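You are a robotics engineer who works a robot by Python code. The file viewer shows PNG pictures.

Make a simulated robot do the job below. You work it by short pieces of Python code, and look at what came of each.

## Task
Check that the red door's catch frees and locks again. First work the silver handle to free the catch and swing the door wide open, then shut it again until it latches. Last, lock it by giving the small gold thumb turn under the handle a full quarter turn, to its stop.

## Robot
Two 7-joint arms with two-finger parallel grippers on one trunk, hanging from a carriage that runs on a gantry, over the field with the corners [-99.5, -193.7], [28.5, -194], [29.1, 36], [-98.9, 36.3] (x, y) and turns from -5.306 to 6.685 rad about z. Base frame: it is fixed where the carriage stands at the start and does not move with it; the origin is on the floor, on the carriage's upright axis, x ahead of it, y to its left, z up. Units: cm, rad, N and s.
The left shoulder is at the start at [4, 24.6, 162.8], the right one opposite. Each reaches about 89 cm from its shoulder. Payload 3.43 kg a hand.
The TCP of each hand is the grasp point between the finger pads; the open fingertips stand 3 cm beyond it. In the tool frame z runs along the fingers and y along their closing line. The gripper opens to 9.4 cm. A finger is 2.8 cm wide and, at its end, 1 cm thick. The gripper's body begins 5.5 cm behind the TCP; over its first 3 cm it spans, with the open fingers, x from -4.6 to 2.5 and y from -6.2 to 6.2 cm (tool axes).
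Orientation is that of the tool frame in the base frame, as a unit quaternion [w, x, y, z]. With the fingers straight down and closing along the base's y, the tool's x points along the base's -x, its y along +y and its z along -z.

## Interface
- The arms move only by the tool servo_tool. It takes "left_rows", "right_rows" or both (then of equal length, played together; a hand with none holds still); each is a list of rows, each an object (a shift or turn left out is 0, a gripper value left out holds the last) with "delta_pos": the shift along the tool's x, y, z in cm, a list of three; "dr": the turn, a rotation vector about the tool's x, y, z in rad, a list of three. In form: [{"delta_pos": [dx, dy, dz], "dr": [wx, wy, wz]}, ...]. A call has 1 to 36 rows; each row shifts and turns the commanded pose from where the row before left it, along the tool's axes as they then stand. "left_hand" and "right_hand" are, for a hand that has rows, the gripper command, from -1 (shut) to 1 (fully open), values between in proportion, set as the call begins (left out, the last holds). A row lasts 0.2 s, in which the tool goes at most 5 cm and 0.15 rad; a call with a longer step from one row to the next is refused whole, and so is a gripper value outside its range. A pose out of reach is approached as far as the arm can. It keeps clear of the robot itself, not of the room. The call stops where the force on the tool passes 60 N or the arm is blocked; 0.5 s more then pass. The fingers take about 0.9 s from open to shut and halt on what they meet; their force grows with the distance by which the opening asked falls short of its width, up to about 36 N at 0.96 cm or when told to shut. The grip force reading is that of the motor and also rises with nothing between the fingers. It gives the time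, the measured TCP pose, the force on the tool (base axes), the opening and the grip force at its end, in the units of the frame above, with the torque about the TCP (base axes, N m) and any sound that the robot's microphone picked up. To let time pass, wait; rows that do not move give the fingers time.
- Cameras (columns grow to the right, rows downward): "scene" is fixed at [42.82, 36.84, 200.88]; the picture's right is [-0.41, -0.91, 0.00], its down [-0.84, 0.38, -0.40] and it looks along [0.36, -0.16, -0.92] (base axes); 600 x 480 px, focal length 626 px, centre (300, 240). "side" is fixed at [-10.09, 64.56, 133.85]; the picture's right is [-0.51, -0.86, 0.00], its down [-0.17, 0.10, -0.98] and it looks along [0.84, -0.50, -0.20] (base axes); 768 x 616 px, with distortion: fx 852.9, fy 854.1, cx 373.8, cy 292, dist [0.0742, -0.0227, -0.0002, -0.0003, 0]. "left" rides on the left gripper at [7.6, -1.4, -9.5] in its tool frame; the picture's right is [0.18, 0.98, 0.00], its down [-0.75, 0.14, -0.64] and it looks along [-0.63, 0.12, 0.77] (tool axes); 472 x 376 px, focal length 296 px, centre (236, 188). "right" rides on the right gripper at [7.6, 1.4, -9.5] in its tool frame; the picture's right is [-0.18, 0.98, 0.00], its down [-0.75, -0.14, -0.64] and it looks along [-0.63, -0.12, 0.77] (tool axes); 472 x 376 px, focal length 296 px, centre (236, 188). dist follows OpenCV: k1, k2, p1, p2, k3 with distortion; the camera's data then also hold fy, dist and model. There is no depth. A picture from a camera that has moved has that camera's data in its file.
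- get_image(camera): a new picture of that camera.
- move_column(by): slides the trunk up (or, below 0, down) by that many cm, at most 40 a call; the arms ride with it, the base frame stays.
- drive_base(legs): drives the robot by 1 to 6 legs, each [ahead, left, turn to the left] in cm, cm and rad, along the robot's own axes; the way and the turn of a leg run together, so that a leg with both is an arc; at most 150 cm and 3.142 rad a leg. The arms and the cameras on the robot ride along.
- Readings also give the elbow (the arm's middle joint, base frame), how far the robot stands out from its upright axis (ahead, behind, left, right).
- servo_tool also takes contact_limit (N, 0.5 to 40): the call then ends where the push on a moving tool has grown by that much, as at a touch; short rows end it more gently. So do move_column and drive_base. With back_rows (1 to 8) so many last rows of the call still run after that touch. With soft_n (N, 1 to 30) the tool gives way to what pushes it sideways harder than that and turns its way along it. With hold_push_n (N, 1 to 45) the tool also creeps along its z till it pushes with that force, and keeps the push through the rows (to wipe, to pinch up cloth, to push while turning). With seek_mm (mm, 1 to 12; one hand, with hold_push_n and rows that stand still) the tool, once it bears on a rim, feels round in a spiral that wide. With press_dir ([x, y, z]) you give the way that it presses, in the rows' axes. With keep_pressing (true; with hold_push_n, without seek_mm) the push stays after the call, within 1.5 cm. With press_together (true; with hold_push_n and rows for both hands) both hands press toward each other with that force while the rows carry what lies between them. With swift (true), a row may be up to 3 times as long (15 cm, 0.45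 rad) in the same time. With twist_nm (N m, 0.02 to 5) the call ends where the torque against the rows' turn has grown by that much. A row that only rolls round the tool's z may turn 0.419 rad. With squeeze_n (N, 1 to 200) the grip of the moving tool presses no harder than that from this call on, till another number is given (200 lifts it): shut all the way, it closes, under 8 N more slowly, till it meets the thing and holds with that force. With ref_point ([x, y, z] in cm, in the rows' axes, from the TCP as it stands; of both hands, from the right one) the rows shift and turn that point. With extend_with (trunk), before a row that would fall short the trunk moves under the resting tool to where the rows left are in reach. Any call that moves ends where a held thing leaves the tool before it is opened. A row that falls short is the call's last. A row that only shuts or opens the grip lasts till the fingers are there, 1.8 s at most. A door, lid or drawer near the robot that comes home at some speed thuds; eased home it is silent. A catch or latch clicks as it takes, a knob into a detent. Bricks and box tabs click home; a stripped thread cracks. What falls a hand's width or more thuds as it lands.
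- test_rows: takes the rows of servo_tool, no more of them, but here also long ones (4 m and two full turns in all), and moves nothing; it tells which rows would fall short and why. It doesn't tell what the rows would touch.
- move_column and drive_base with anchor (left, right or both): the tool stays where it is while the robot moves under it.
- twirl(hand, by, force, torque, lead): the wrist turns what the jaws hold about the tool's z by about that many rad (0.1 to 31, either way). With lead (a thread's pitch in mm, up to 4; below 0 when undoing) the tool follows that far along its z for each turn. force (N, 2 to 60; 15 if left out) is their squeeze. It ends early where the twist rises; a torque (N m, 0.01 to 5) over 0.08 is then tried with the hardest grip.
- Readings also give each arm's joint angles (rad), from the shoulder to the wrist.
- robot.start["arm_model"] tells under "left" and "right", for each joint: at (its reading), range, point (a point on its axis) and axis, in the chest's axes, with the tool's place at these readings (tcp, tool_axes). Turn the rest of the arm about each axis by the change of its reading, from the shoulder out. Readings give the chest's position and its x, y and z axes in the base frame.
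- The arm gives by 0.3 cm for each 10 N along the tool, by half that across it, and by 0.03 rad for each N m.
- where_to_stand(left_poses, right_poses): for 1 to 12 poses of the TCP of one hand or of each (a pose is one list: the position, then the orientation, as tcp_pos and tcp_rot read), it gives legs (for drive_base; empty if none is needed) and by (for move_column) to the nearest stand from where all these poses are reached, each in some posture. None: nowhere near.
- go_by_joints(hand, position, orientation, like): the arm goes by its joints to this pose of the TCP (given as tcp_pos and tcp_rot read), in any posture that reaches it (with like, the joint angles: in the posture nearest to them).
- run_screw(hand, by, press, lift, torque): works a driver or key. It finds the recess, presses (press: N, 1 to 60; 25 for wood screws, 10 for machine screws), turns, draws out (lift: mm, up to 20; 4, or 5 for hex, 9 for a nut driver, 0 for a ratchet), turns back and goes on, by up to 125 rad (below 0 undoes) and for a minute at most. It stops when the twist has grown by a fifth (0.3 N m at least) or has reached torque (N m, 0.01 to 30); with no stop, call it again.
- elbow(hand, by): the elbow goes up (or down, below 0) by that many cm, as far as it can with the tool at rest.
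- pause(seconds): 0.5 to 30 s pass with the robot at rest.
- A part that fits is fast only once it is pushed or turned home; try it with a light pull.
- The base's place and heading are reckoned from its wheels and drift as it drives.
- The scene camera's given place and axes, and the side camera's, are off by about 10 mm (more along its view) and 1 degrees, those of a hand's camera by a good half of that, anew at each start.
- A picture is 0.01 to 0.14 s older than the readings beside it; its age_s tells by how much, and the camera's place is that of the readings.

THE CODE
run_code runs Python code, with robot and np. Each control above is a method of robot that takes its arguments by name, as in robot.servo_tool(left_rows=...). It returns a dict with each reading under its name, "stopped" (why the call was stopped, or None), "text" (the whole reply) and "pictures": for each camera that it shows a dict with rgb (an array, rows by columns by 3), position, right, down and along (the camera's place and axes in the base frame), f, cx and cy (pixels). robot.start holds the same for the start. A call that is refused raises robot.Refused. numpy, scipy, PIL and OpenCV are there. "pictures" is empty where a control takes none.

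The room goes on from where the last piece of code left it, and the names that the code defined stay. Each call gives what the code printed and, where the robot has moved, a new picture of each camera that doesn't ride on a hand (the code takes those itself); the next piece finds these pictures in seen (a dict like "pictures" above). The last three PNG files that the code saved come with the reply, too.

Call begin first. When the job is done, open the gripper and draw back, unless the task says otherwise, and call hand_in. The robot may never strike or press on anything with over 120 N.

Request:
begin()

```text
The code runs in /workdir/runs/start0.
clock: 0.0
left_tcp_pos: [25.43, 19.62, 119.76]
left_tcp_rot: [0.0, 0.0, 1.0, 0.0]
left_force: [1.1, 0.4, 0.0]
left_moment: [-0.01, 0.02, 0.0]
left_grip_width: 9.39
left_gripper_force: 0.0
left_joint angles: [-0.49, 0.113, -0.204, 2.36, 0.005, -1.857, 0.229]
left_elbow: [-9.06, 27.81, 131.36]
right_tcp_pos: [62.78, -13.51, 123.78]
right_tcp_rot: [0.0, 0.001, 1.0, -0.001]
right_force: [0.5, 0.4, 0.3]
right_moment: [-0.01, -0.02, -0.01]
right_grip_width: 9.43
right_gripper_force: 0.0
right_joint angles: [0.674, -0.117, -0.161, 1.094, 0.042, -1.775, 0.157]
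right_elbow: [27.32, -20.39, 138.45]
trunk travel left (down, up): [-78.1, 0.0]
robot x, y, heading: [0.05, 0.12, 0.001]
stands out: [67.3, 16.3, 33.8, 31.0]
chest position: [0.06, -0.05, 162.85]
chest axes: [[1.0, 0.0, 0.0], [0.0, 1.0, 0.0], [0.0, 0.0, 1.0]]
at 0 s; pictures: scene, side
```

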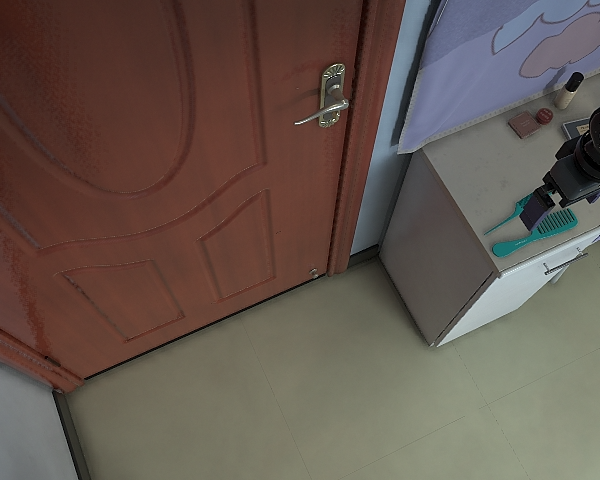

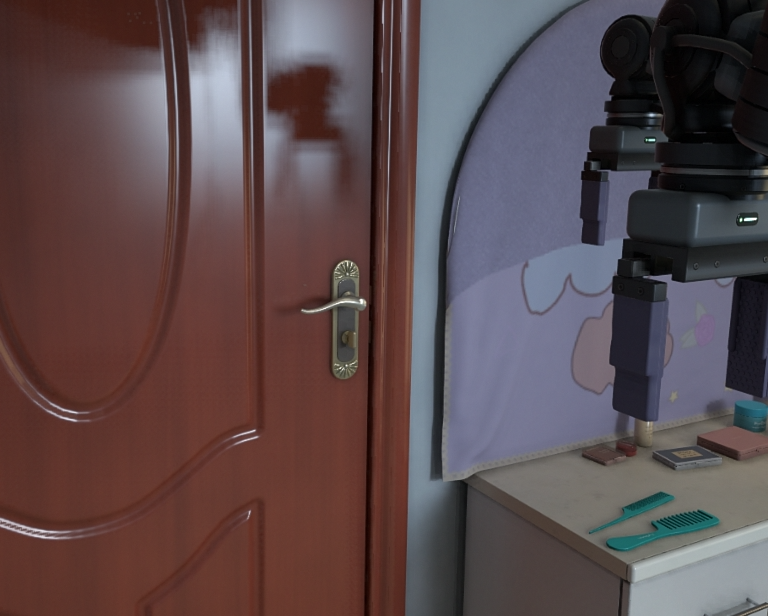

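```python
import numpy as np, cv2
from PIL import Image
s=robot.start
for k,v in s.items():
    if k not in('pictures',): print(k, v)
for k,p in s['pictures'].items():
    print(k,{a:b for a,b in p.items() if a!='rgb'})
sc=s['pictures']['scene']['rgb']; sd=s['pictures']['side']['rgb']
Image.fromarray(sc[40:160,270:390]).resize((840,840),Image.LANCZOS).save('a.png')
Image.fromarray(sd[240:400,270:430]).resize((960,960),Image.LANCZOS).save('b.png')
```

```text
stopped None
text clock: 0.0
left_tcp_pos: [25.43, 19.62, 119.76]
left_tcp_rot: [0.0, 0.0, 1.0, 0.0]
left_force: [1.1, 0.4, 0.0]
left_moment: [-0.01, 0.02, 0.0]
left_grip_width: 9.39
left_gripper_force: 0.0
left_joint angles: [-0.49, 0.113, -0.204, 2.36, 0.005, -1.857, 0.229]
left_elbow: [-9.06, 27.81, 131.36]
right_tcp_pos: [62.78, -13.51, 123.78]
right_tcp_rot: [0.0, 0.001, 1.0, -0.001]
right_force: [0.5, 0.4, 0.3]
right_moment: [-0.01, -0.02, -0.01]
right_grip_width: 9.43
right_gripper_force: 0.0
right_joint angles: [0.674, -0.117, -0.161, 1.094, 0.042, -1.775, 0.157]
right_elbow: [27.32, -20.39, 138.45]
trunk travel left (down, up): [-78.1, 0.0]
robot x, y, heading: [0.05, 0.12, 0.001]
stands out: [67.3, 16.3, 33.8, 31.0]
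chest position: [0.06, -0.05, 162.85]
chest axes: [[1.0, 0.0, 0.0], [0.0, 1.0, 0.0], [0.0, 0.0, 1.0]]
clock 0.0
left_tcp_pos [25.43, 19.62, 119.76]
left_tcp_rot [0.0, 0.0, 1.0, 0.0]
left_force [1.1, 0.4, 0.0]
left_moment [-0.01, 0.02, 0.0]
left_grip_width 9.39
left_gripper_force 0.0
left_joint angles [-0.49, 0.113, -0.204, 2.36, 0.005, -1.857, 0.229]
left_elbow [-9.06, 27.81, 131.36]
right_tcp_pos [62.78, -13.51, 123.78]
right_tcp_rot [0.0, 0.001, 1.0, -0.001]
right_force [0.5, 0.4, 0.3]
right_moment [-0.01, -0.02, -0.01]
right_grip_width 9.43
right_gripper_force 0.0
right_joint angles [0.674, -0.117, -0.161, 1.094, 0.042, -1.775, 0.157]
right_elbow [27.32, -20.39, 138.45]
trunk travel left (down, up) [-78.1, 0.0]
robot x, y, heading [0.05, 0.12, 0.001]
stands out [67.3, 16.3, 33.8, 31.0]
chest position [0.06, -0.05, 162.85]
chest axes [[1.0, 0.0, 0.0], [0.0, 1.0, 0.0], [0.0, 0.0, 1.0]]
arm_model {'left': {'at': [-0.49096, 0.11275, -0.20438, 2.36003, 0.00506, -1.85738, 0.22811], 'range': [[-1.15192, 2.96706], [-0.40143, 2.56563], [-2.56563, 2.56563], [0.03491, 2.51327], [-1.46608, 1.46608], [-2.00713, 2.00713], [-3.00197, 3.00197]], 'point': [[4.0, 17.32, 0.0], [4.0, 24.62, 0.0], [-0.76, 25.76, -8.9], [-9.21, 27.8, -31.19], [18.07, 21.32, -26.19], [25.37, 19.62, -23.99], [25.37, 19.62, -29.49]], 'axis': [[0.0, -1.0, 0.0], [0.8819, 0.0, -0.4715], [0.4685, -0.1125, 0.8763], [-0.2309, -0.973, -0.0015], [-0.2753, 0.0639, 0.9592], [-0.2261, -0.9741, 0.0], [0.0, 0.0, 1.0]], 'slides': [False, False, False, False, False, False, False], 'tcp': [25.37, 19.62, -42.99], 'tool_axes': [[-1.0, 0.0, 0.0], [0.0, 1.0, 0.0], [0.0, 0.0, -1.0]]}, 'right': {'at': [0.67335, -0.11624, -0.16005, 1.09415, 0.04136, -1.77552, 0.15708], 'range': [[-1.15192, 2.96706], [-0.40143, 2.56563], [-2.56563,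 2.56563], [0.03491, 2.51327], [-1.46608, 1.46608], [-2.00713, 2.00713], [-3.00197, 3.00197]], 'point': [[4.0, -17.32, 0.0], [4.0, -24.62, 0.0], [10.3, -23.44, -7.89], [27.36, -20.2, -24.34], [55.15, -14.62, -21.64], [62.71, -13.42, -20.04], [62.72, -13.43, -25.54]], 'axis': [[0.0, -1.0, 0.0], [-0.7818, 0.0, -0.6236], [0.6194, 0.1159, -0.7765], [0.1959, -0.9806, 0.0099], [0.2015, 0.0304, -0.979], [0.1561, -0.9877, 0.0015], [0.0006, -0.0014, -1.0]], 'slides': [False, False, False, False, False, False, False], 'tcp': [62.72, -13.45, -39.04], 'tool_axes': [[-1.0, 0.0004, -0.0006], [0.0004, 1.0, -0.0014], [0.0006, -0.0014, -1.0]]}}
scene {'position': array([ 42.82,  36.84, 200.88]), 'right': array([-0.4129, -0.9108,  0.    ]), 'down': array([-0.8354,  0.3788, -0.3982]), 'along': array([ 0.3627, -0.1644, -0.9173]), 'f': 625.6, 'cx': 300.0, 'cy': 240.0, 'age_s': 0.049}
right {'position': array([ 55.16, -12.07, 133.15]), 'right': array([ 0.1838,  0.9829, -0.0014]), 'down': array([ 0.752 , -0.1397,  0.6442]), 'along': array([ 0.6329, -0.1195, -0.765 ]), 'f': 296.5, 'cx': 236.0, 'cy': 188.0, 'age_s': 0.052}
left {'position': array([ 17.77,  18.22, 129.28]), 'right': array([-1.827e-01,  9.832e-01,  3.000e-04]), 'down': array([0.7536, 0.1398, 0.6423]), 'along': array([ 0.6315,  0.1176, -0.7664]), 'f': 296.5, 'cx': 236.0, 'cy': 188.0, 'age_s': 0.03}
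side {'position': array([-10.09,  64.56, 133.85]), 'right': array([-0.5088, -0.8609,  0.    ]), 'down': array([-0.1741,  0.1029, -0.9793]), 'along': array([ 0.8431, -0.4983, -0.2023]), 'f': 852.9, 'cx': 373.8, 'cy': 292.0, 'fy': 854.1, 'dist': array([ 0.0742, -0.0227, -0.0002, -0.0003,  0.    ]), 'model': 'radial', 'age_s': 0.051}
at 0 s; pictures: a.png, b.png
```

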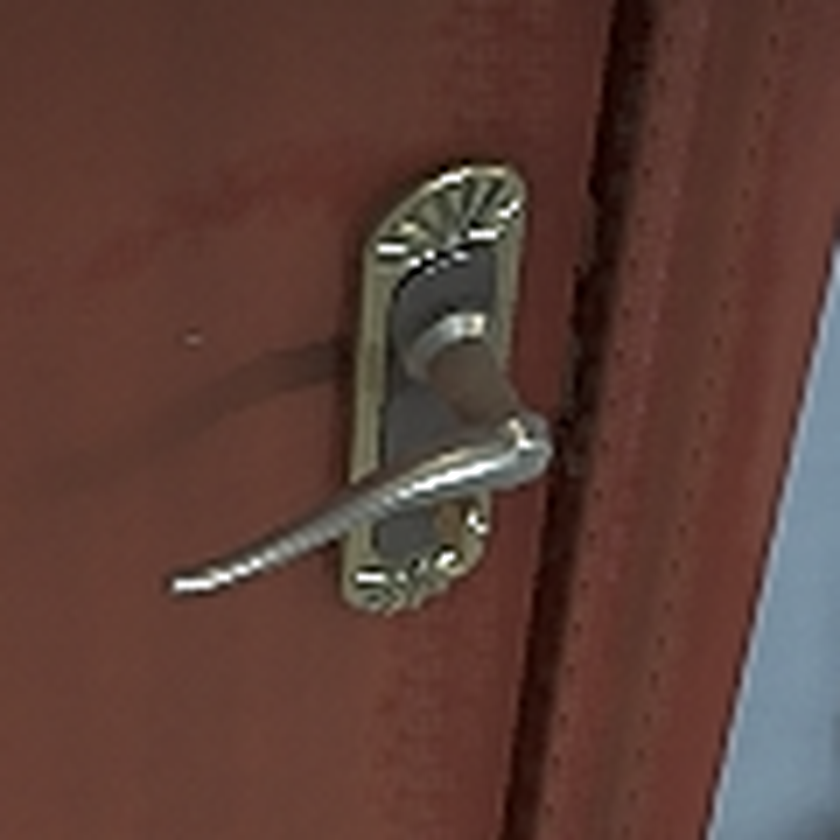

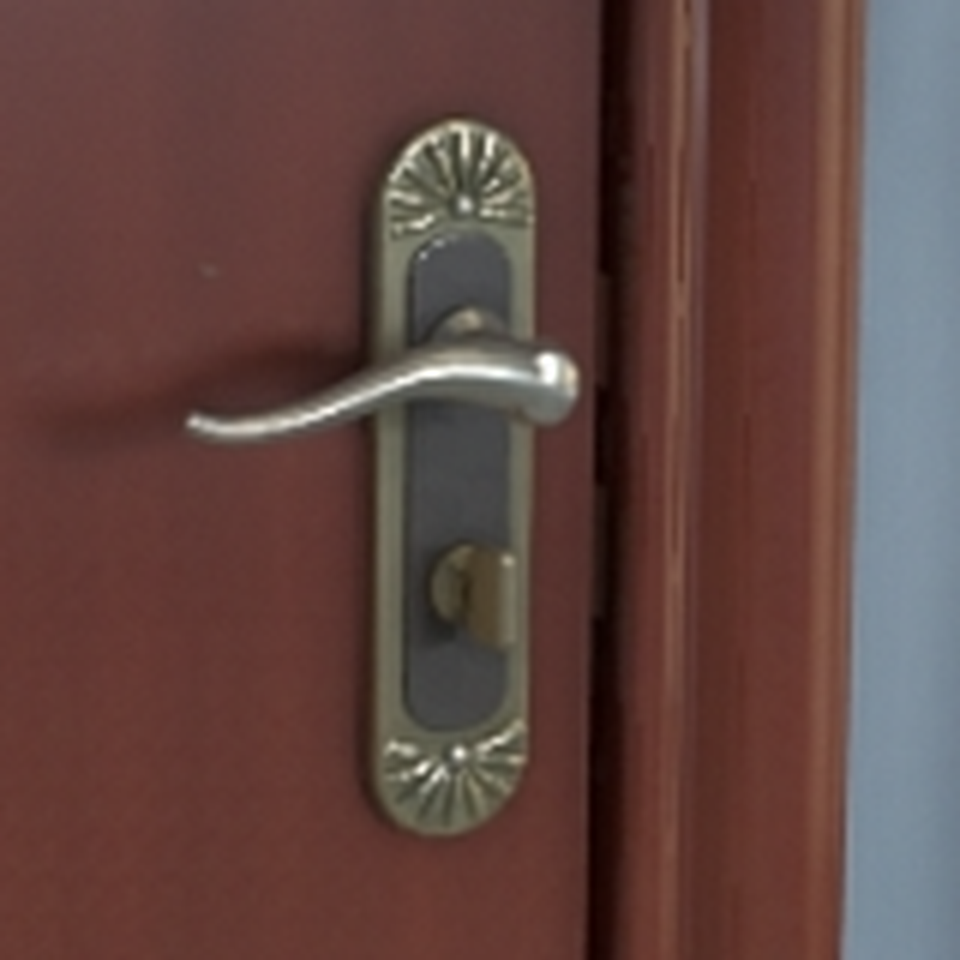

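```python
from scipy.spatial.transform import Rotation as R
np.set_printoptions(precision=3,suppress=True)
def ray(p,u,v):
    f=p['f'];fy=p.get('fy',f)
    if 'dist' in p and p['dist'] is not None:
        K=np.array([[f,0,p['cx']],[0,fy,p['cy']],[0,0,1.]])
        x,y=cv2.undistortPoints(np.array([[[u,v]]],float),K,np.array(p['dist'],float))[0,0]
    else: x,y=(u-p['cx'])/f,(v-p['cy'])/fy
    d=x*np.array(p['right'])+y*np.array(p['down'])+np.array(p['along'])
    return np.array(p['position'],float),d/np.linalg.norm(d)
def tri(*rs):
    A=np.zeros((3,3));b=np.zeros(3)
    for o,d in rs:
        M=np.eye(3)-np.outer(d,d);A+=M;b+=M@o
    x=np.linalg.solve(A,b)
    return x,[round(float(np.linalg.norm(np.cross(x-o,d))),2) for o,d in rs]
def onplane(r,ax,val):
    o,d=r;return o+d*(val-o[ax])/d[ax]
def proj(p,X):
    d=np.array(X,float)-p['position'];z=d@p['along'];x=d@p['right']/z;y=d@p['down']/z
    if 'dist' in p and p['dist'] is not None:
        k=p['dist'];r2=x*x+y*y;s_=1+k[0]*r2+k[1]*r2*r2;x*=s_;y*=s_
    return np.array([p['cx']+p['f']*x,p['cy']+p.get('fy',p['f'])*y])
S=s['pictures']['scene'];D=s['pictures']['side']
print('tip',tri(ray(S,295,123.5),ray(D,302,310.7)))
print('hub',tri(ray(S,345.5,104.3),ray(D,362,304)))
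print('plate top',tri(ray(S,338.5,64),ray(D,346.5,260)))
print('plate bot',tri(ray(S,326,127),ray(D,343.5,379)))
print('mark',tri(ray(S,297.7,88.4),ray(D,305,285)))
for uv in [(83,379),(325,275),(200,329),(55,392),(92,478),(378,256),(431,347),(50,360)]:
    print(uv,onplane(ray(S,*uv),2,0))
print('desk',tri(ray(S,500,271),ray(D,630,567)),tri(ray(S,422,148),ray(D,468,477)))
Image.fromarray(sc[280:480,0:200]).resize((800,800),Image.LANCZOS).save('a.png')
Image.fromarray(np.hstack([s['pictures']['left']['rgb'],s['pictures']['right']['rgb']])).save('b.png')
```

```text
tip (array([101.769,  10.976, 105.496]), [0.12, 0.12])
hub (array([101.825,   0.728, 105.342]), [0.17, 0.17])
plate top (array([106.329,   0.651, 111.577]), [0.09, 0.09])
plate bot (array([106.502,   1.734,  92.164]), [0.34, 0.34])
mark (array([106.667,   8.127, 108.26 ]), [0.2, 0.2])
(83, 379) [106.794  83.914   0.   ]
(325, 275) [106.844  -1.559   0.   ]
(200, 329) [106.728  44.075   0.   ]
(55, 392) [106.494  93.164   0.   ]
(92, 478) [77.058 89.942  0.   ]
(378, 256) [105.598 -21.264   0.   ]
(431, 347) [ 70.005 -22.346   0.   ]
(50, 360) [117.104  91.873   0.   ]
desk (array([ 68.985, -24.395,  70.197]), [0.38, 0.38]) (array([104.484, -23.176,  70.56 ]), [0.39, 0.39])
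at 0 s; pictures: a.png, b.png
```

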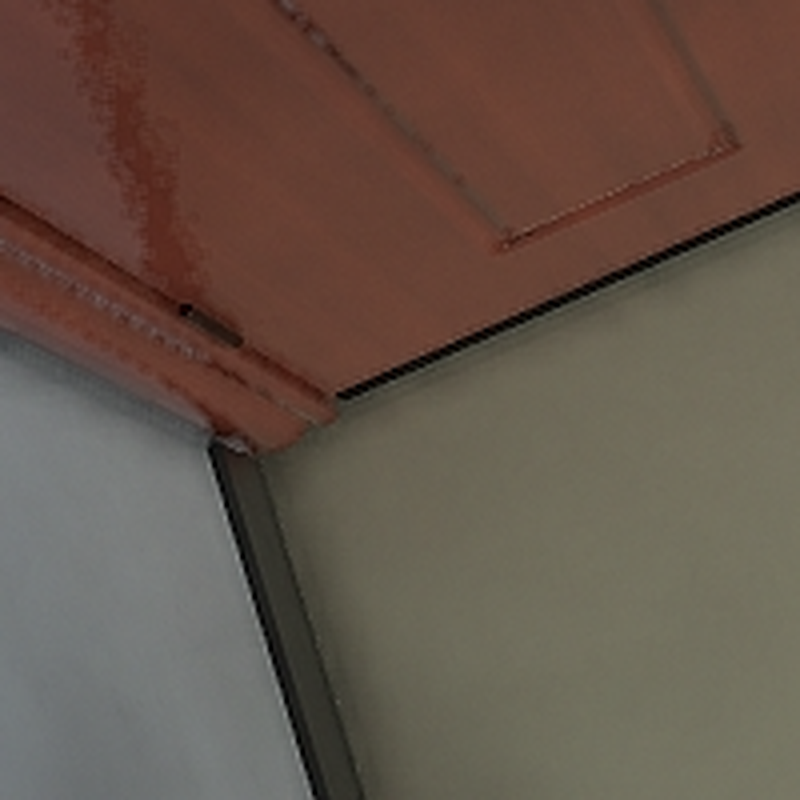

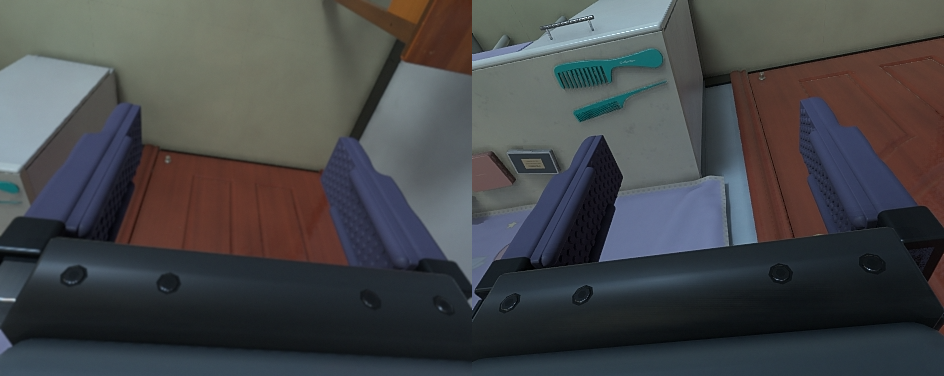

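```python
L=s['pictures']['left']
for uv in [(392,52),(400,38),(340,2),(365,115),(155,150),(320,172),(114,72),(404,60)]:
    print(uv,onplane(ray(L,*uv),2,0), ray(L,*uv)[1])
Image.fromarray(L['rgb']).resize((1416,1128),Image.LANCZOS).save('a.png')
```

```text
(392, 52) [40.889 87.777  0.   ] [ 0.156  0.468 -0.87 ]
(400, 38) [35.447 88.205  0.   ] [ 0.119  0.473 -0.873]
(340, 2) [28.237 59.658  0.   ] [ 0.077  0.304 -0.949]
(365, 115) [69.022 89.677  0.   ] [ 0.328  0.457 -0.827]
(155, 150) [106.845  -7.507   0.   ] [ 0.56  -0.162 -0.813]
(320, 172) [104.778  80.942   0.   ] [ 0.518  0.373 -0.77 ]
(114, 72) [ 70.081 -25.175   0.   ] [ 0.358 -0.297 -0.885]
(404, 60) [42.876 94.33   0.   ] [ 0.165  0.5   -0.85 ]
at 0 s; pictures: a.png
```

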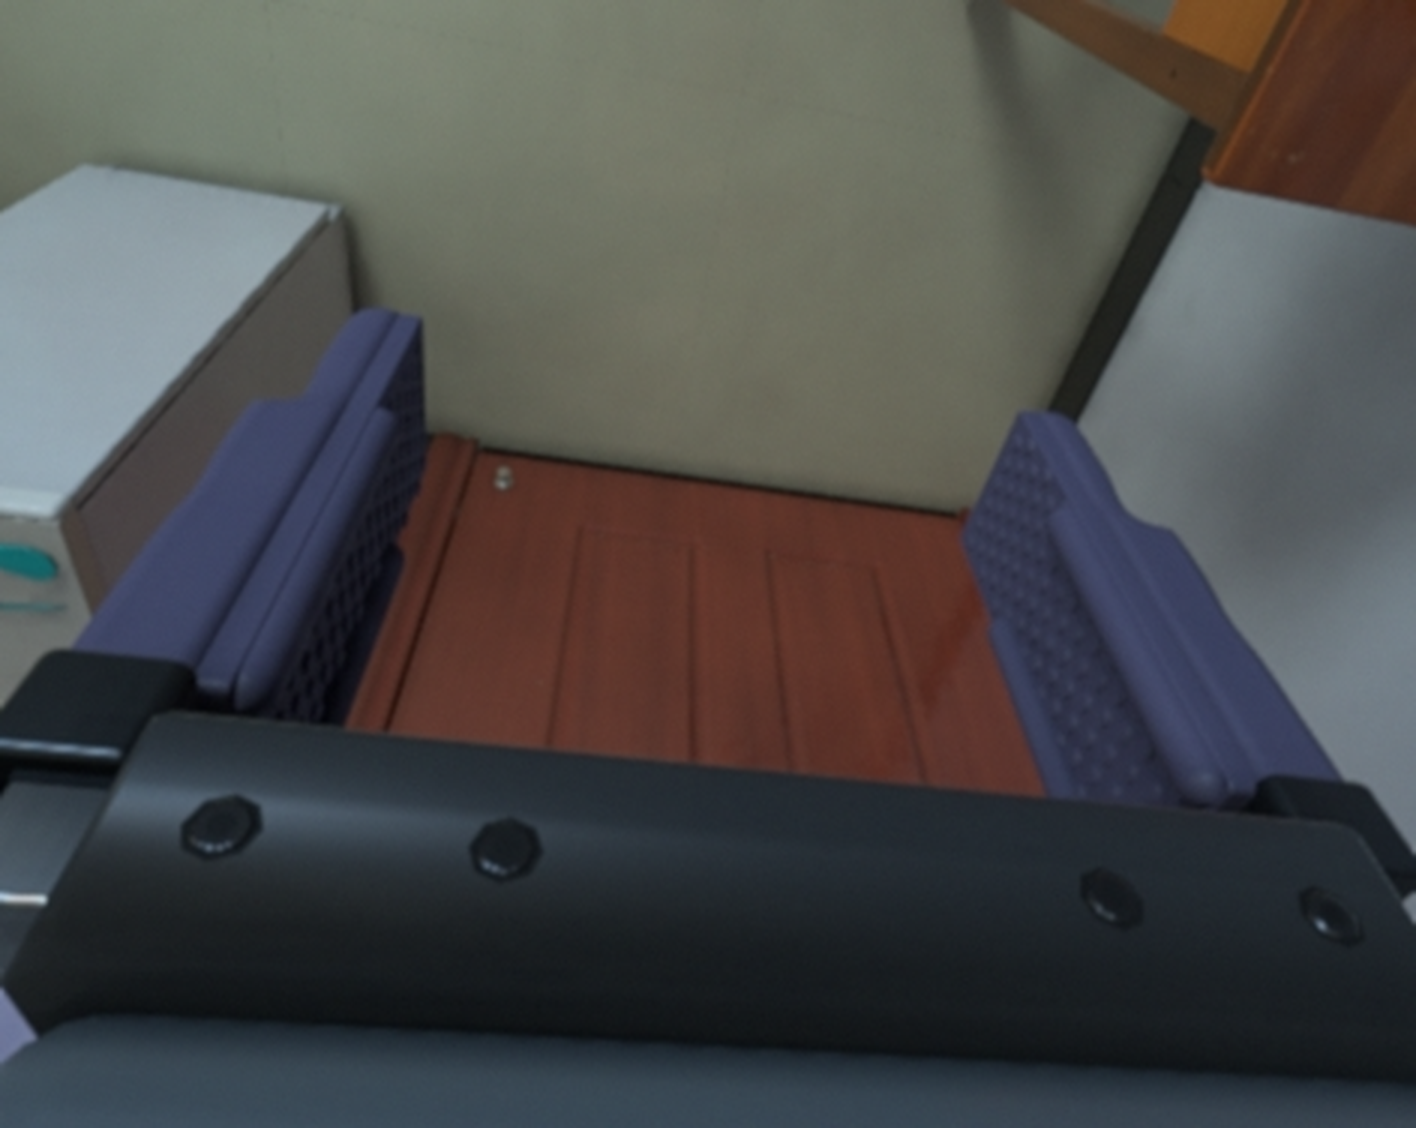

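```python
st=dict(robot.start)
def q2R(q): return R.from_quat([q[1],q[2],q[3],q[0]])
def R2q(r):
    x,y,z,w=r.as_quat();return [float(w),float(x),float(y),float(z)]
def upd(r):
    for k,v in r.items():
        if k not in('pictures',): st[k]=v
    return r
def pose(h): return np.array(st[h+'_tcp_pos'],float),q2R(st[h+'_tcp_rot'])
def rows_from(p0,r0,way):
    rows=[]
    for p,r in way:
        rows.append({'delta_pos':[float(a) for a in r0.inv().apply(p-p0)],'dr':[float(a) for a in (r0.inv()*r).as_rotvec()]})
        p0,r0=p,r
    return rows
def lin(p0,r0,p1,r1,dp=3.0,da=0.1):
    rv=(r0.inv()*r1).as_rotvec()
    n=max(1,int(np.ceil(max(np.linalg.norm(p1-p0)/dp,np.linalg.norm(rv)/da))))
    return [(p0+(p1-p0)*i/n,r0*R.from_rotvec(rv*i/n)) for i in range(1,n+1)]
def brief(r,h):
    print('t',r.get('clock'),'stop',r.get('stopped'),'| pos',st[h+'_tcp_pos'],'rot',st[h+'_tcp_rot'],'F',st[h+'_force'],'M',st[h+'_moment'],'w',st[h+'_grip_width'],'gf',st[h+'_gripper_force'])
    for ln in r['text'].split('\n'):
        k=ln.split(':')[0]
        if not(k.startswith('left_') or k.startswith('right_') or k in('clock','trunk travel left (down, up)','robot x, y, heading','stands out','chest position','chest axes')): print('   >>',ln)
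def goto(h,p1=None,r1=None,dp=3.0,da=0.1,grip=None,test=False,**kw):
    p0,r0=pose(h)
    p1=p0 if p1 is None else np.array(p1,float); r1=r0 if r1 is None else r1
    rows=rows_from(p0,r0,lin(p0,r0,p1,r1,dp,da))
    if test:
        t=robot.test_rows(**{h+'_rows':rows[:36]});print(t['text']);return t
    for i in range(0,len(rows),36):
        a={h+'_rows':rows[i:i+36]};a.update(kw)
        if grip is not None:a[h+'_hand']=grip
        r=upd(robot.servo_tool(**a));brief(r,h)
        if r['stopped']:break
    return r
def img(c):
    r=robot.get_image(camera=c);return r['pictures'][c]
Rz=lambda a:R.from_rotvec([0,0,a])
pL0,rL0=pose('left');pR0,rR0=pose('right')
goto('left',[25,25,122],Rz(1.2)*rL0,test=True)
r=goto('left',[25,25,122],Rz(1.2)*rL0)
print(r['text'])
A1=img('left')
Image.fromarray(A1['rgb']).resize((1416,1128),Image.LANCZOS).save('a.png')
```

```text
every row is in reach
t 2.9 stop None | pos [24.84, 25.07, 122.09] rot [-0.003, -0.565, 0.825, -0.001] F [0.1, 0.0, -0.4] M [0.0, 0.02, -0.01] w 9.39 gf 0.1
   >> left joints allow a turn about the tool's z of: [0.873, -1.92]
clock: 2.9
left_tcp_pos: [24.84, 25.07, 122.09]
left_tcp_rot: [-0.003, -0.565, 0.825, -0.001]
left_force: [0.1, 0.0, -0.4]
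left_moment: [0.0, 0.02, -0.01]
left_grip_width: 9.39
left_gripper_force: 0.1
left_joint angles: [-0.51, 0.157, -0.101, 2.433, 0.265, -1.922, 1.115]
left_elbow: [-9.68, 29.62, 131.89]
right_tcp_pos: [62.78, -13.51, 123.78]
right_tcp_rot: [0.0, 0.001, 1.0, -0.001]
right_force: [0.0, 0.7, 1.1]
right_moment: [0.02, 0.01, -0.04]
right_grip_width: 9.43
right_gripper_force: 0.0
right_joint angles: [0.674, -0.117, -0.161, 1.094, 0.042, -1.775, 0.157]
right_elbow: [27.32, -20.39, 138.45]
left joints allow a turn about the tool's z of: [0.873, -1.92]
trunk travel left (down, up): [-78.1, 0.0]
robot x, y, heading: [0.05, 0.12, 0.001]
stands out: [67.3, 16.8, 35.4, 31.0]
chest position: [0.06, -0.05, 162.85]
chest axes: [[1.0, 0.0, 0.0], [0.0, 1.0, 0.0], [0.0, 0.0, 1.0]]
at 3 s; pictures: scene, side, a.png
```

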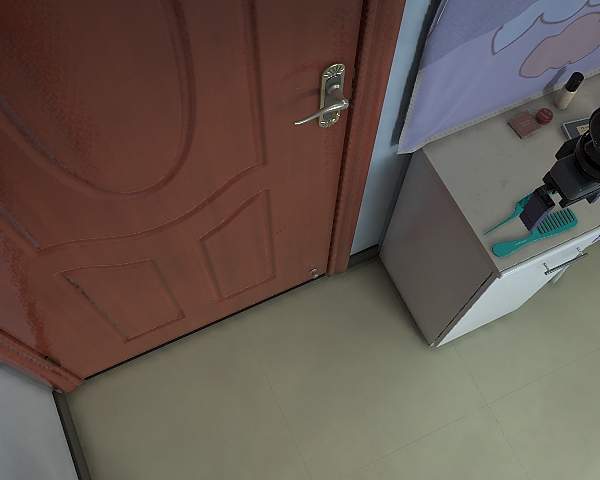

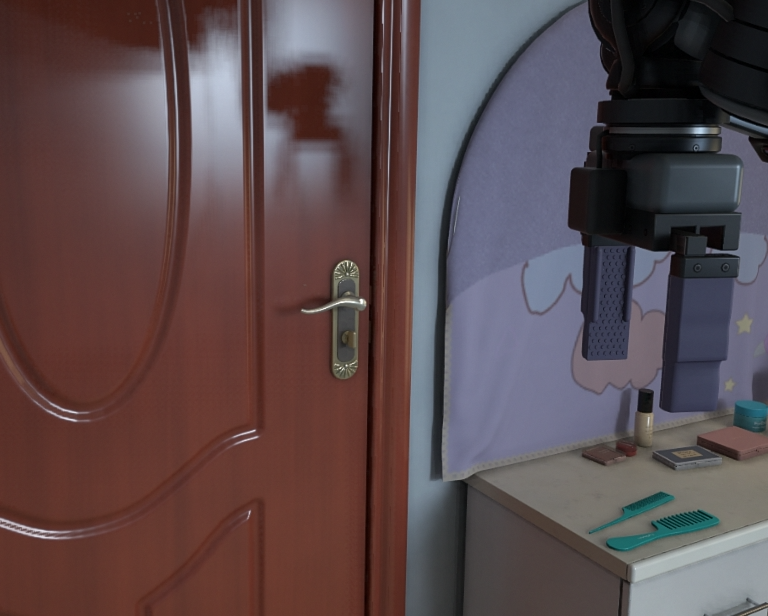

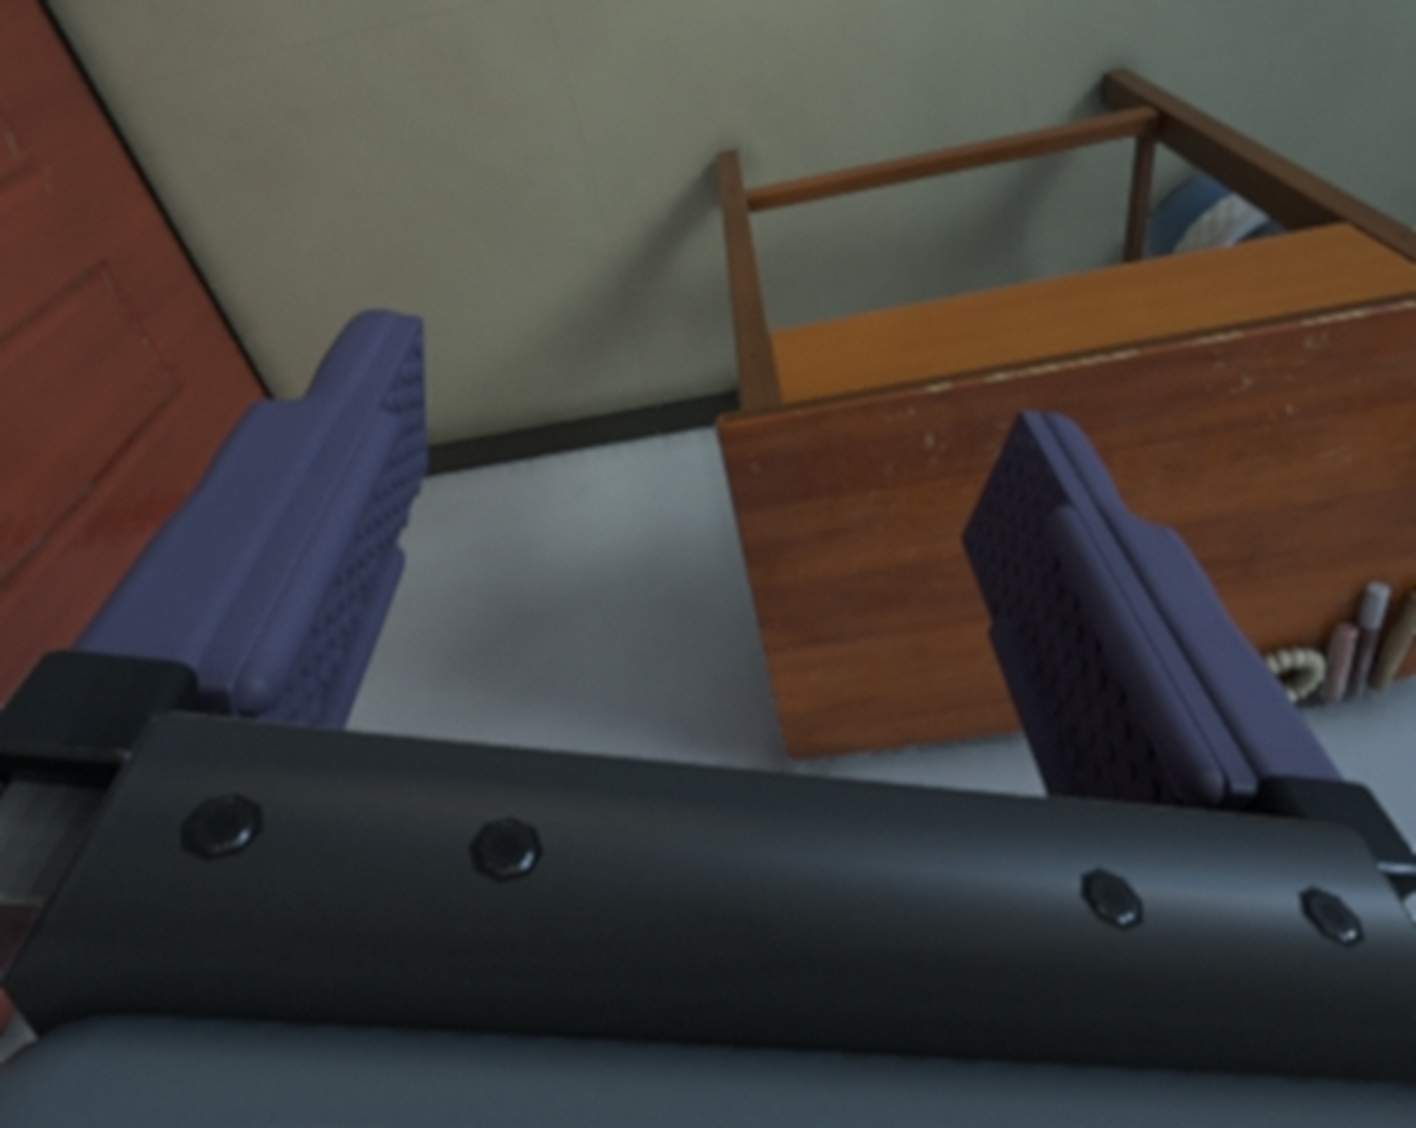

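```python
print('corner',tri(ray(L,1205/3,180/3),ray(A1,718/3,420/3)))
print('leg',onplane(ray(A1,728/3,152/3),2,0), onplane(ray(A1,1115/3,72/3),2,0))
for z in (70,75,80): print(z,onplane(ray(A1,718/3,420/3),2,z),onplane(ray(A1,790/3,757/3),2,z),onplane(ray(A1,1410/3,305/3),2,z),onplane(ray(L,1205/3,180/3),2,z))
print(onplane(ray(A1,430/3,447/3),2,0),onplane(ray(A1,730/3,393/3),2,0))
```

```text
corner (array([29.315, 52.732, 70.372]), [0.23, 0.23])
leg [27.092 52.232  0.   ] [-24.705  51.854   0.   ]
70 [29.361 53.217 70.   ] [29.078 96.357 70.   ] [-21.61   53.054  70.   ] [29.364 52.68  70.   ]
75 [28.888 50.309 75.   ] [28.628 89.943 75.   ] [-17.941  50.159  75.   ] [28.386 49.773 75.   ]
80 [28.415 47.401 80.   ] [28.178 83.53  80.   ] [-14.272  47.264  80.   ] [27.408 46.867 80.   ]
[85.959 90.016  0.   ] [33.124 89.249  0.   ]
at 3 s; pictures: none, as the robot has not moved
```

```python
goto('right',[30,-22,121],rR0,test=True)
r=goto('right',[30,-22,121],rR0)
Ry=lambda a:R.from_rotvec([0,a,0]); Rx=lambda a:R.from_rotvec([a,0,0])
rt=Rz(1.45)*Ry(-0.9)*rL0
t=goto('left',[28,42,125],rt,test=True)
if 'every row' in t['text']:
    r=goto('left',[28,42,125],rt)
    A2=img('left')
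    Image.fromarray(A2['rgb'][::-1,::-1]).resize((1416,1128),Image.LANCZOS).save('a.png')
```

```text
right hand would fall short: row 4, 5, 6, 7, 8, 9, 10, 11, 12 (row 4: the arm would meet the robot's body; short by 0.4 cm and 0.0 rad; another posture of the arm reaches the last pose; with extend_with the robot looks for a place from which the rows are in reach)
t 4.9 stop None | pos [52.22, -16.16, 122.93] rot [0.001, 0.0, 1.0, -0.001] F [-0.5, -0.1, 0.4] M [0.01, -0.02, 0.01] w 9.43 gf 0.0
   >> right hand out of reach, approached as far as the arm can: row 4 (row 4: the arm would meet the robot's body; short by 0.5 cm and 0.0 rad)
   >> right joints allow a turn about the tool's z of: [3.316, 0.0]
left hand would fall short: row 10 (row 10: joint 6 at its end (1 is at the shoulder); short by 1.0 cm and 0.07 rad; no clear posture reaches the last pose from here; it does with the tool turned by [-0.017, -0.157, -0.209] rad about the base axes; with extend_with the robot looks for a place from which the rows are in reach)
at 5 s; pictures: scene, side
```

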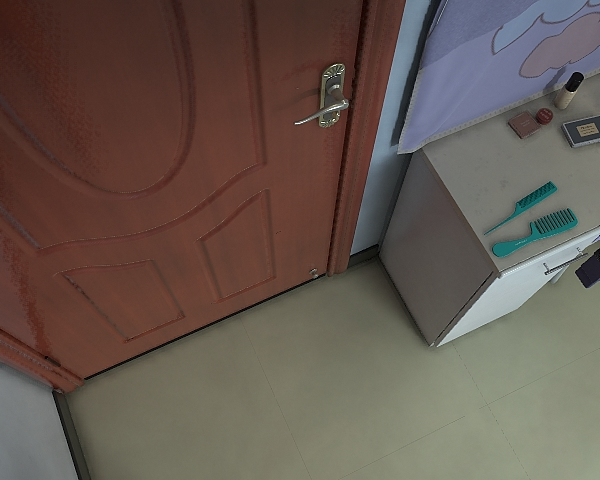

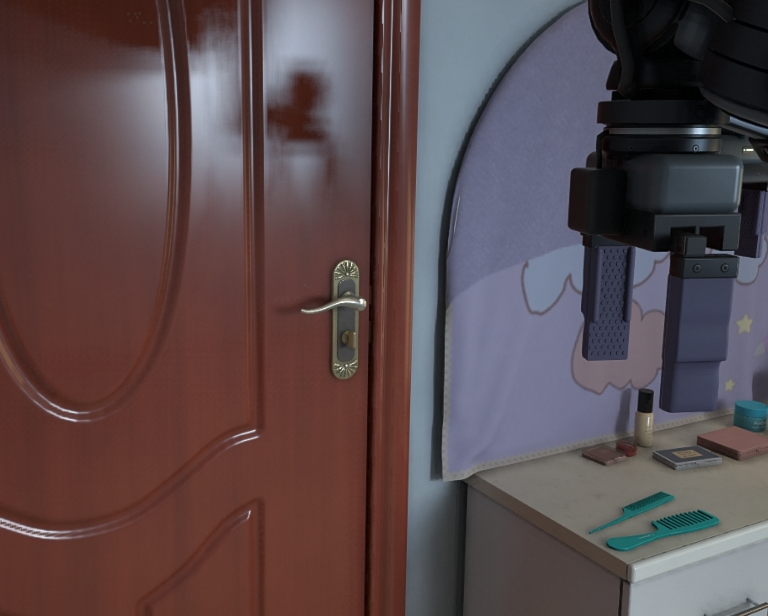

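```python
def safe(h,p,r_,**kw):
    t=goto(h,p,r_,test=True,dp=kw.get('dp',3.0),da=kw.get('da',0.1))
    if 'every row' in t['text']: return goto(h,p,r_,**kw)
    return None
r=safe('right',[50,-18,122],Ry(-0.35)*rR0)
if r: r=safe('right',[32,-24,122],Ry(-0.35)*rR0)
print(st['right_joint angles'],st['right_elbow'],st['stands out'])
rt=Rz(1.0)*Ry(-0.9)*rL0
r=safe('left',[33,42,125],rt)
if r:
    A2=img('left')
    Image.fromarray(A2['rgb'][::-1,::-1]).resize((1416,1128),Image.LANCZOS).save('a.png')
```

```text
every row is in reach
t 6.2 stop None | pos [50.04, -17.97, 122.06] rot [0.175, 0.001, 0.985, -0.002] F [-1.1, 0.1, 0.8] M [-0.05, 0.02, 0.0] w 9.43 gf 0.1
   >> right joints allow a turn about the tool's z of: [3.665, -4.189]
every row is in reach
t 8.7 stop None | pos [32.06, -24.14, 122.09] rot [0.174, 0.0, 0.985, -0.001] F [0.3, -0.1, 0.0] M [-0.02, -0.01, 0.04] w 9.43 gf 0.1
   >> right joints allow a turn about the tool's z of: [3.316, -0.873]
[-0.501, -0.079, 0.084, 2.396, -0.297, -1.539, 0.185] [-9.57, -22.2, 131.72] [34.4, 16.7, 35.4, 30.8]
every row is in reach
t 11.2 stop None | pos [32.91, 41.89, 125.03] rot [0.384, -0.432, 0.789, 0.21] F [1.1, -0.3, -0.2] M [-0.01, -0.02, 0.0] w 9.39 gf 0.0
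   >> left joints allow a turn about the tool's z of: [5.585, -0.698]
at 11 s; pictures: scene, side, a.png
```

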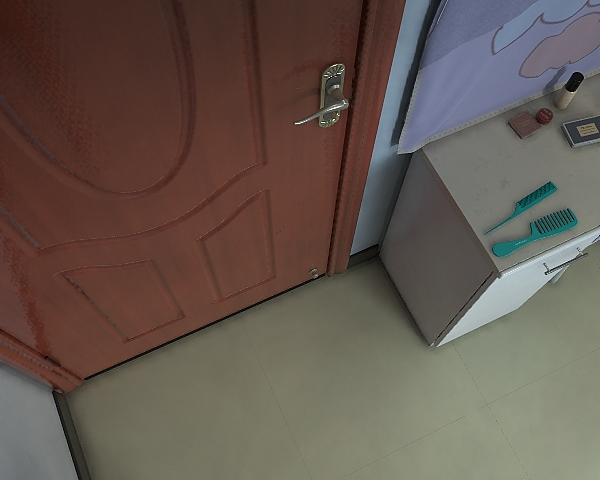

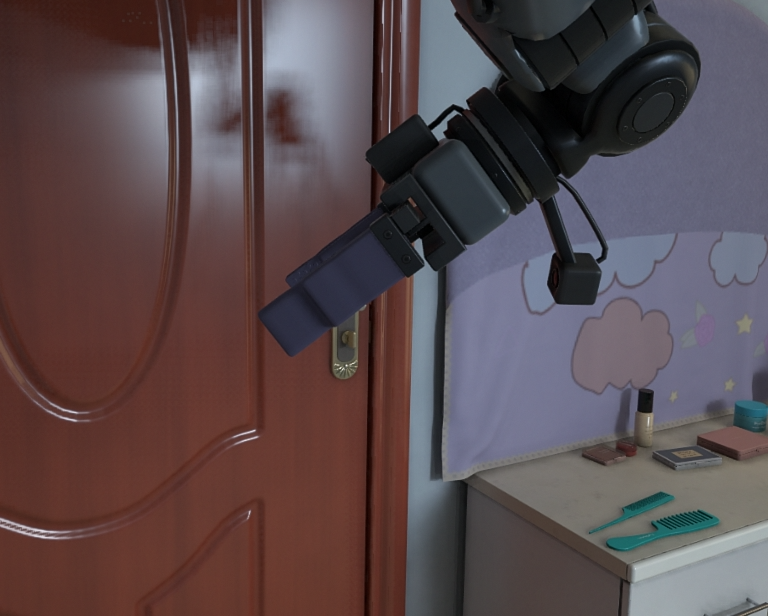

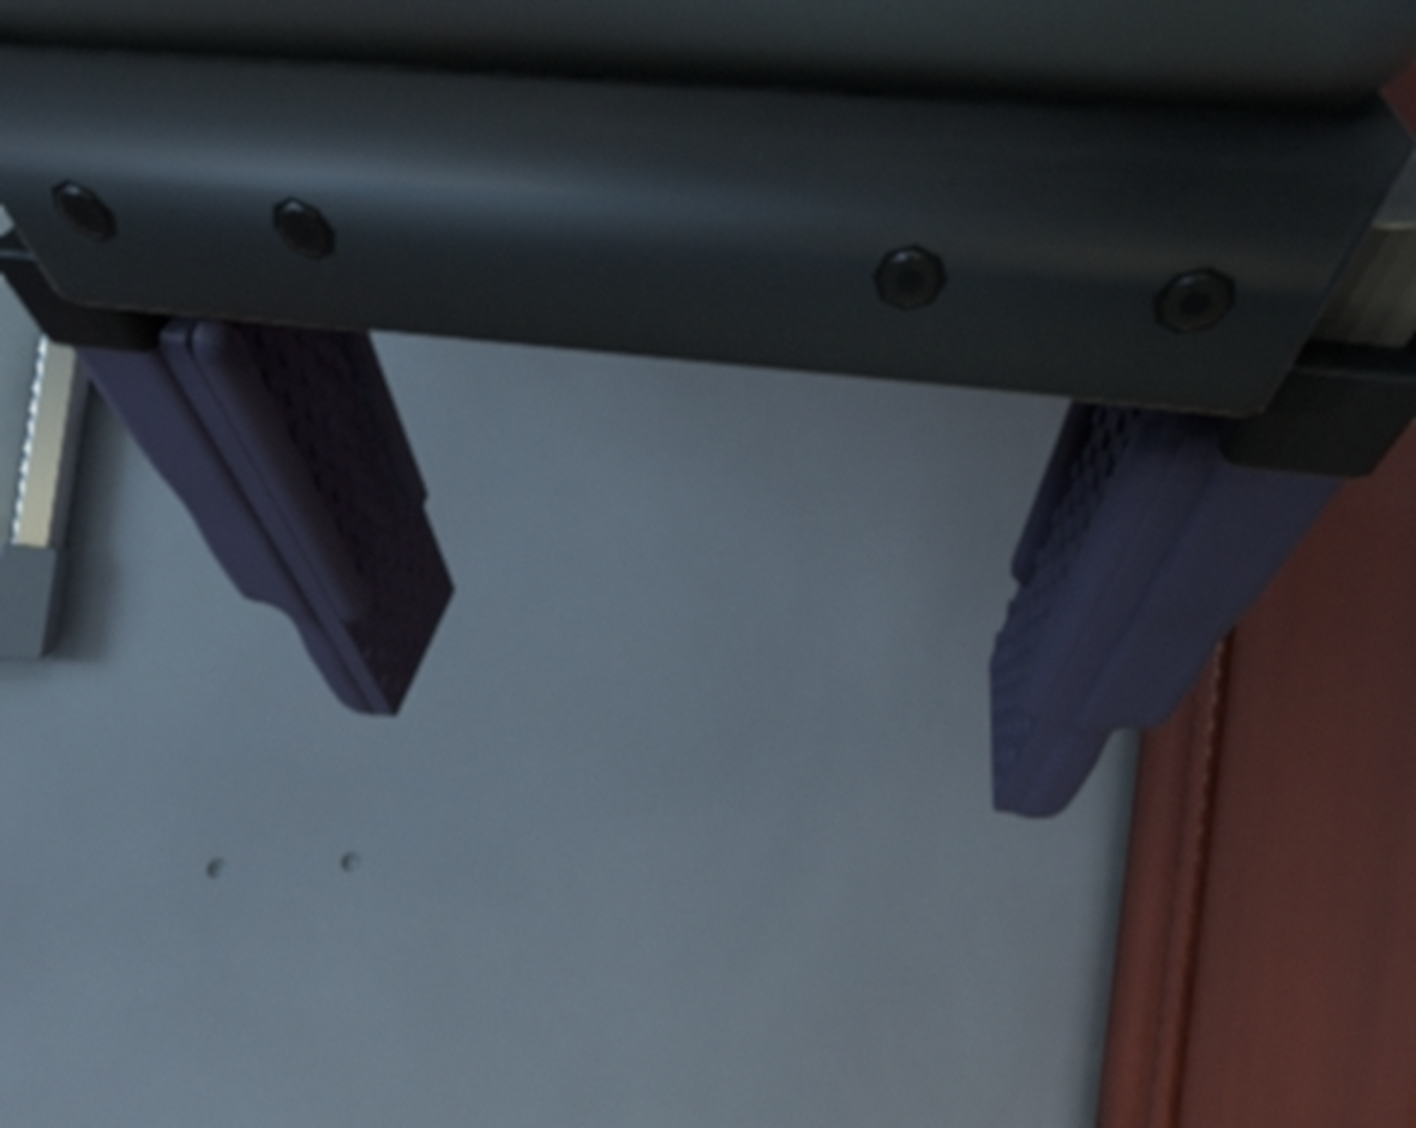

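```python
from scipy.optimize import least_squares
AM=robot.start['arm_model']
def fk(h,q):
    m=AM[h];Rm=np.eye(3);t=np.zeros(3);pts=[]
    for i in range(7):
        a=np.array(m['axis'][i]);a=a/np.linalg.norm(a);p=np.array(m['point'][i])
        pts.append(Rm@p+t)
        Ri=R.from_rotvec(a*(q[i]-m['at'][i])).as_matrix()
        t=t+Rm@(p-Ri@p);Rm=Rm@Ri
    return Rm@np.array(m['tcp'])+t,Rm@np.array(m['tool_axes']).T,np.array(pts)
def ik(h,p,r_,chest,hd,q0,w=0.3):
    Rc=Rz(hd).as_matrix();pl=Rc.T@(np.array(p)-chest);Rl=Rc.T@r_.as_matrix()
    rg=np.array(AM[h]['range'])
    def f(q):
        a,b,_=fk(h,q);return np.r_[a-pl,30*R.from_matrix(b.T@Rl).as_rotvec(),w*(q-q0)]
    o=least_squares(f,np.clip(q0,rg[:,0]+.06,rg[:,1]-.06),bounds=(rg[:,0]+.05,rg[:,1]-.05))
    return o.x,np.linalg.norm(o.fun[:6]),(Rc@fk(h,o.x)[2].T).T+chest
rH=Ry(-np.pi/2)*rL0   # z=+X, x=-Z
print(rH.as_matrix())
rG=Rx(np.pi/2)*rH     # x=+Y, y=+Z
H0=np.array([105.8,83.5,0]);G0=np.array([101.8,6,105.3])
def arc(th,G=G0,r_=rG,H=H0): return H+Rz(-th).apply(G-H),Rz(-th)*r_
q=np.array([0.3,0.2,0,1.3,0,0,-1.5])
for deg,b in [(0,(26,-8,0)),(15,(26,-8,0)),(22,(26,-8,0)),(22,(0,5,0)),(42,(0,5,0)),(42,(-22,30,0)),(55,(-22,30,0)),(64,(-22,30,0))]:
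    p,r_=arc(np.radians(deg));q,e,pts=ik('left',p,r_,np.array([b[0],b[1],135.]),b[2],q)
    print(deg,b,p,q,round(e,2),'elbow',pts[3],'wrist',pts[5])
print(onplane(ray(A2,472-55/3,376-655/3),1,90))
```

```text
[[-0.  0.  1.]
 [ 0.  1.  0.]
 [-1.  0. -0.]]
0 (26, -8, 0) [101.8   6.  105.3] [ 0.442 -0.13  -0.161  1.183  0.201 -0.058 -1.631] 0.0 elbow [ 47.129  11.729 106.016] wrist [ 82.799   6.002 105.3  ]
15 (26, -8, 0) [ 81.878   9.676 105.3  ] [-0.146  0.155 -0.131  1.937 -0.11  -0.184 -1.417] 0.0 elbow [ 28.182  21.451 101.373] wrist [ 63.528  14.591 105.297]
22 (26, -8, 0) [ 73.059  13.142 105.3  ] [-0.409  0.317  0.     2.133 -0.244 -0.058 -1.257] 0.0 elbow [ 20.056  27.179 104.226] wrist [ 55.444  20.257 105.299]
22 (0, 5, 0) [ 73.059  13.142 105.3  ] [ 0.413  0.009 -0.235  1.263 -0.171 -0.075 -1.455] 0.01 elbow [ 20.392  29.199 105.191] wrist [ 55.437  20.261 105.303]
42 (0, 5, 0) [ 50.97   28.583 105.3  ] [-0.163  0.489  0.105  1.872 -0.67   0.203 -1.083] 0.01 elbow [  2.237  45.818 105.135] wrist [ 36.853  41.294 105.297]
42 (-22, 30, 0) [ 50.97   28.583 105.3  ] [ 0.599 -0.003 -0.323  1.004 -0.456  0.071 -1.408] 0.01 elbow [  3.554  53.532 108.7  ] wrist [ 36.842  41.298 105.304]
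55 (-22, 30, 0) [ 40.021  42.324 105.3  ] [ 0.351  0.354 -0.184  1.405 -0.834  0.212 -1.21 ] 0.0 elbow [ -4.125  65.828 106.029] wrist [ 29.126  57.887 105.298]
64 (-22, 30, 0) [ 34.39   53.121 105.3  ] [ 0.308  0.599 -0.112  1.375 -1.069  0.509 -1.218] 0.0 elbow [ -6.495  73.419 109.084] wrist [ 26.06   70.197 105.301]
[ 17.738  90.    115.93 ]
at 11 s; pictures: none, as the robot has not moved
```

```python
r=safe('left',[46,18,131],rH)
print(st['left_joint angles'],st['left_elbow'])
if r:
    r=upd(robot.move_column(by=-27));brief(r,'left');print(st['right_tcp_pos'],st['chest position'])
    r=upd(robot.drive_base(legs=[[25,-8,0]]));brief(r,'left');print(st['right_tcp_pos'],st['robot x, y, heading'],st['chest position'])
    B1=img('left')
    Image.fromarray(B1['rgb'][::-1,::-1]).resize((1416,1128),Image.LANCZOS).save('a.png')
```

```text
left hand would fall short: row 10, 11, 12 (row 10: joint 3, 7 at its end (1 is at the shoulder); short by 2.2 cm and 0.105 rad; another posture of the arm reaches the last pose; with extend_with the robot looks for a place from which the rows are in reach)
[-0.168, 1.223, -0.567, 2.32, -0.37, -1.696, 2.353] [4.42, 55.99, 149.6]
at 11 s; pictures: scene, side
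```

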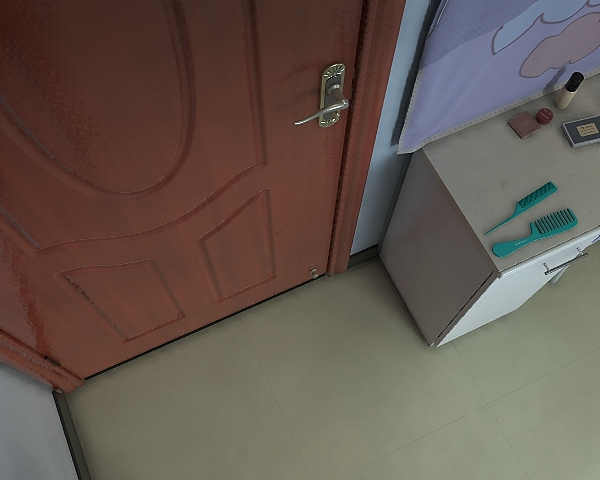

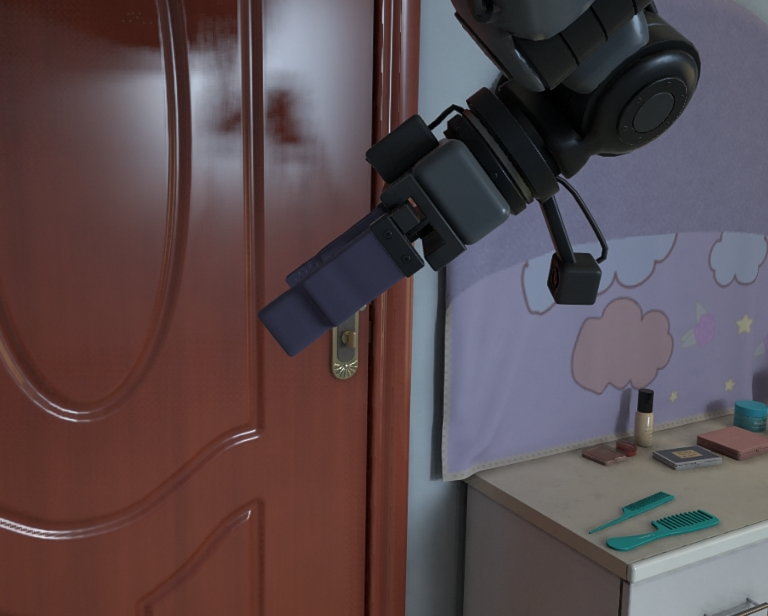

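```python
q,e,pts=ik('left',[48,18,131],rH,np.array(st['chest position']),0,np.array([-0.2,0.25,0,2.0,0,-0.1,0]))
print(q,e,pts[3])
r=upd(robot.go_by_joints(hand='left',position=[48,18,131],orientation=R2q(rH),like=[float(a) for a in q]));brief(r,'left')
print(st['left_joint angles'],st['left_elbow'],st['chest position'])
```

```text
[-0.414 -0.019 -0.212  2.076  0.187 -0.082 -0.119] 0.0022985730925911786 [ -6.764  23.254 130.583]
t 14.7 stop None | pos [48.02, 18.03, 130.89] rot [0.708, 0.0, 0.706, 0.001] F [0.3, 0.0, 0.1] M [0.02, 0.01, 0.01] w 9.39 gf 0.1
[-0.414, -0.024, -0.211, 2.073, 0.185, -0.077, -0.126] [-6.75, 22.97, 130.14] [0.06, -0.04, 162.82]
at 15 s; pictures: scene, side
```

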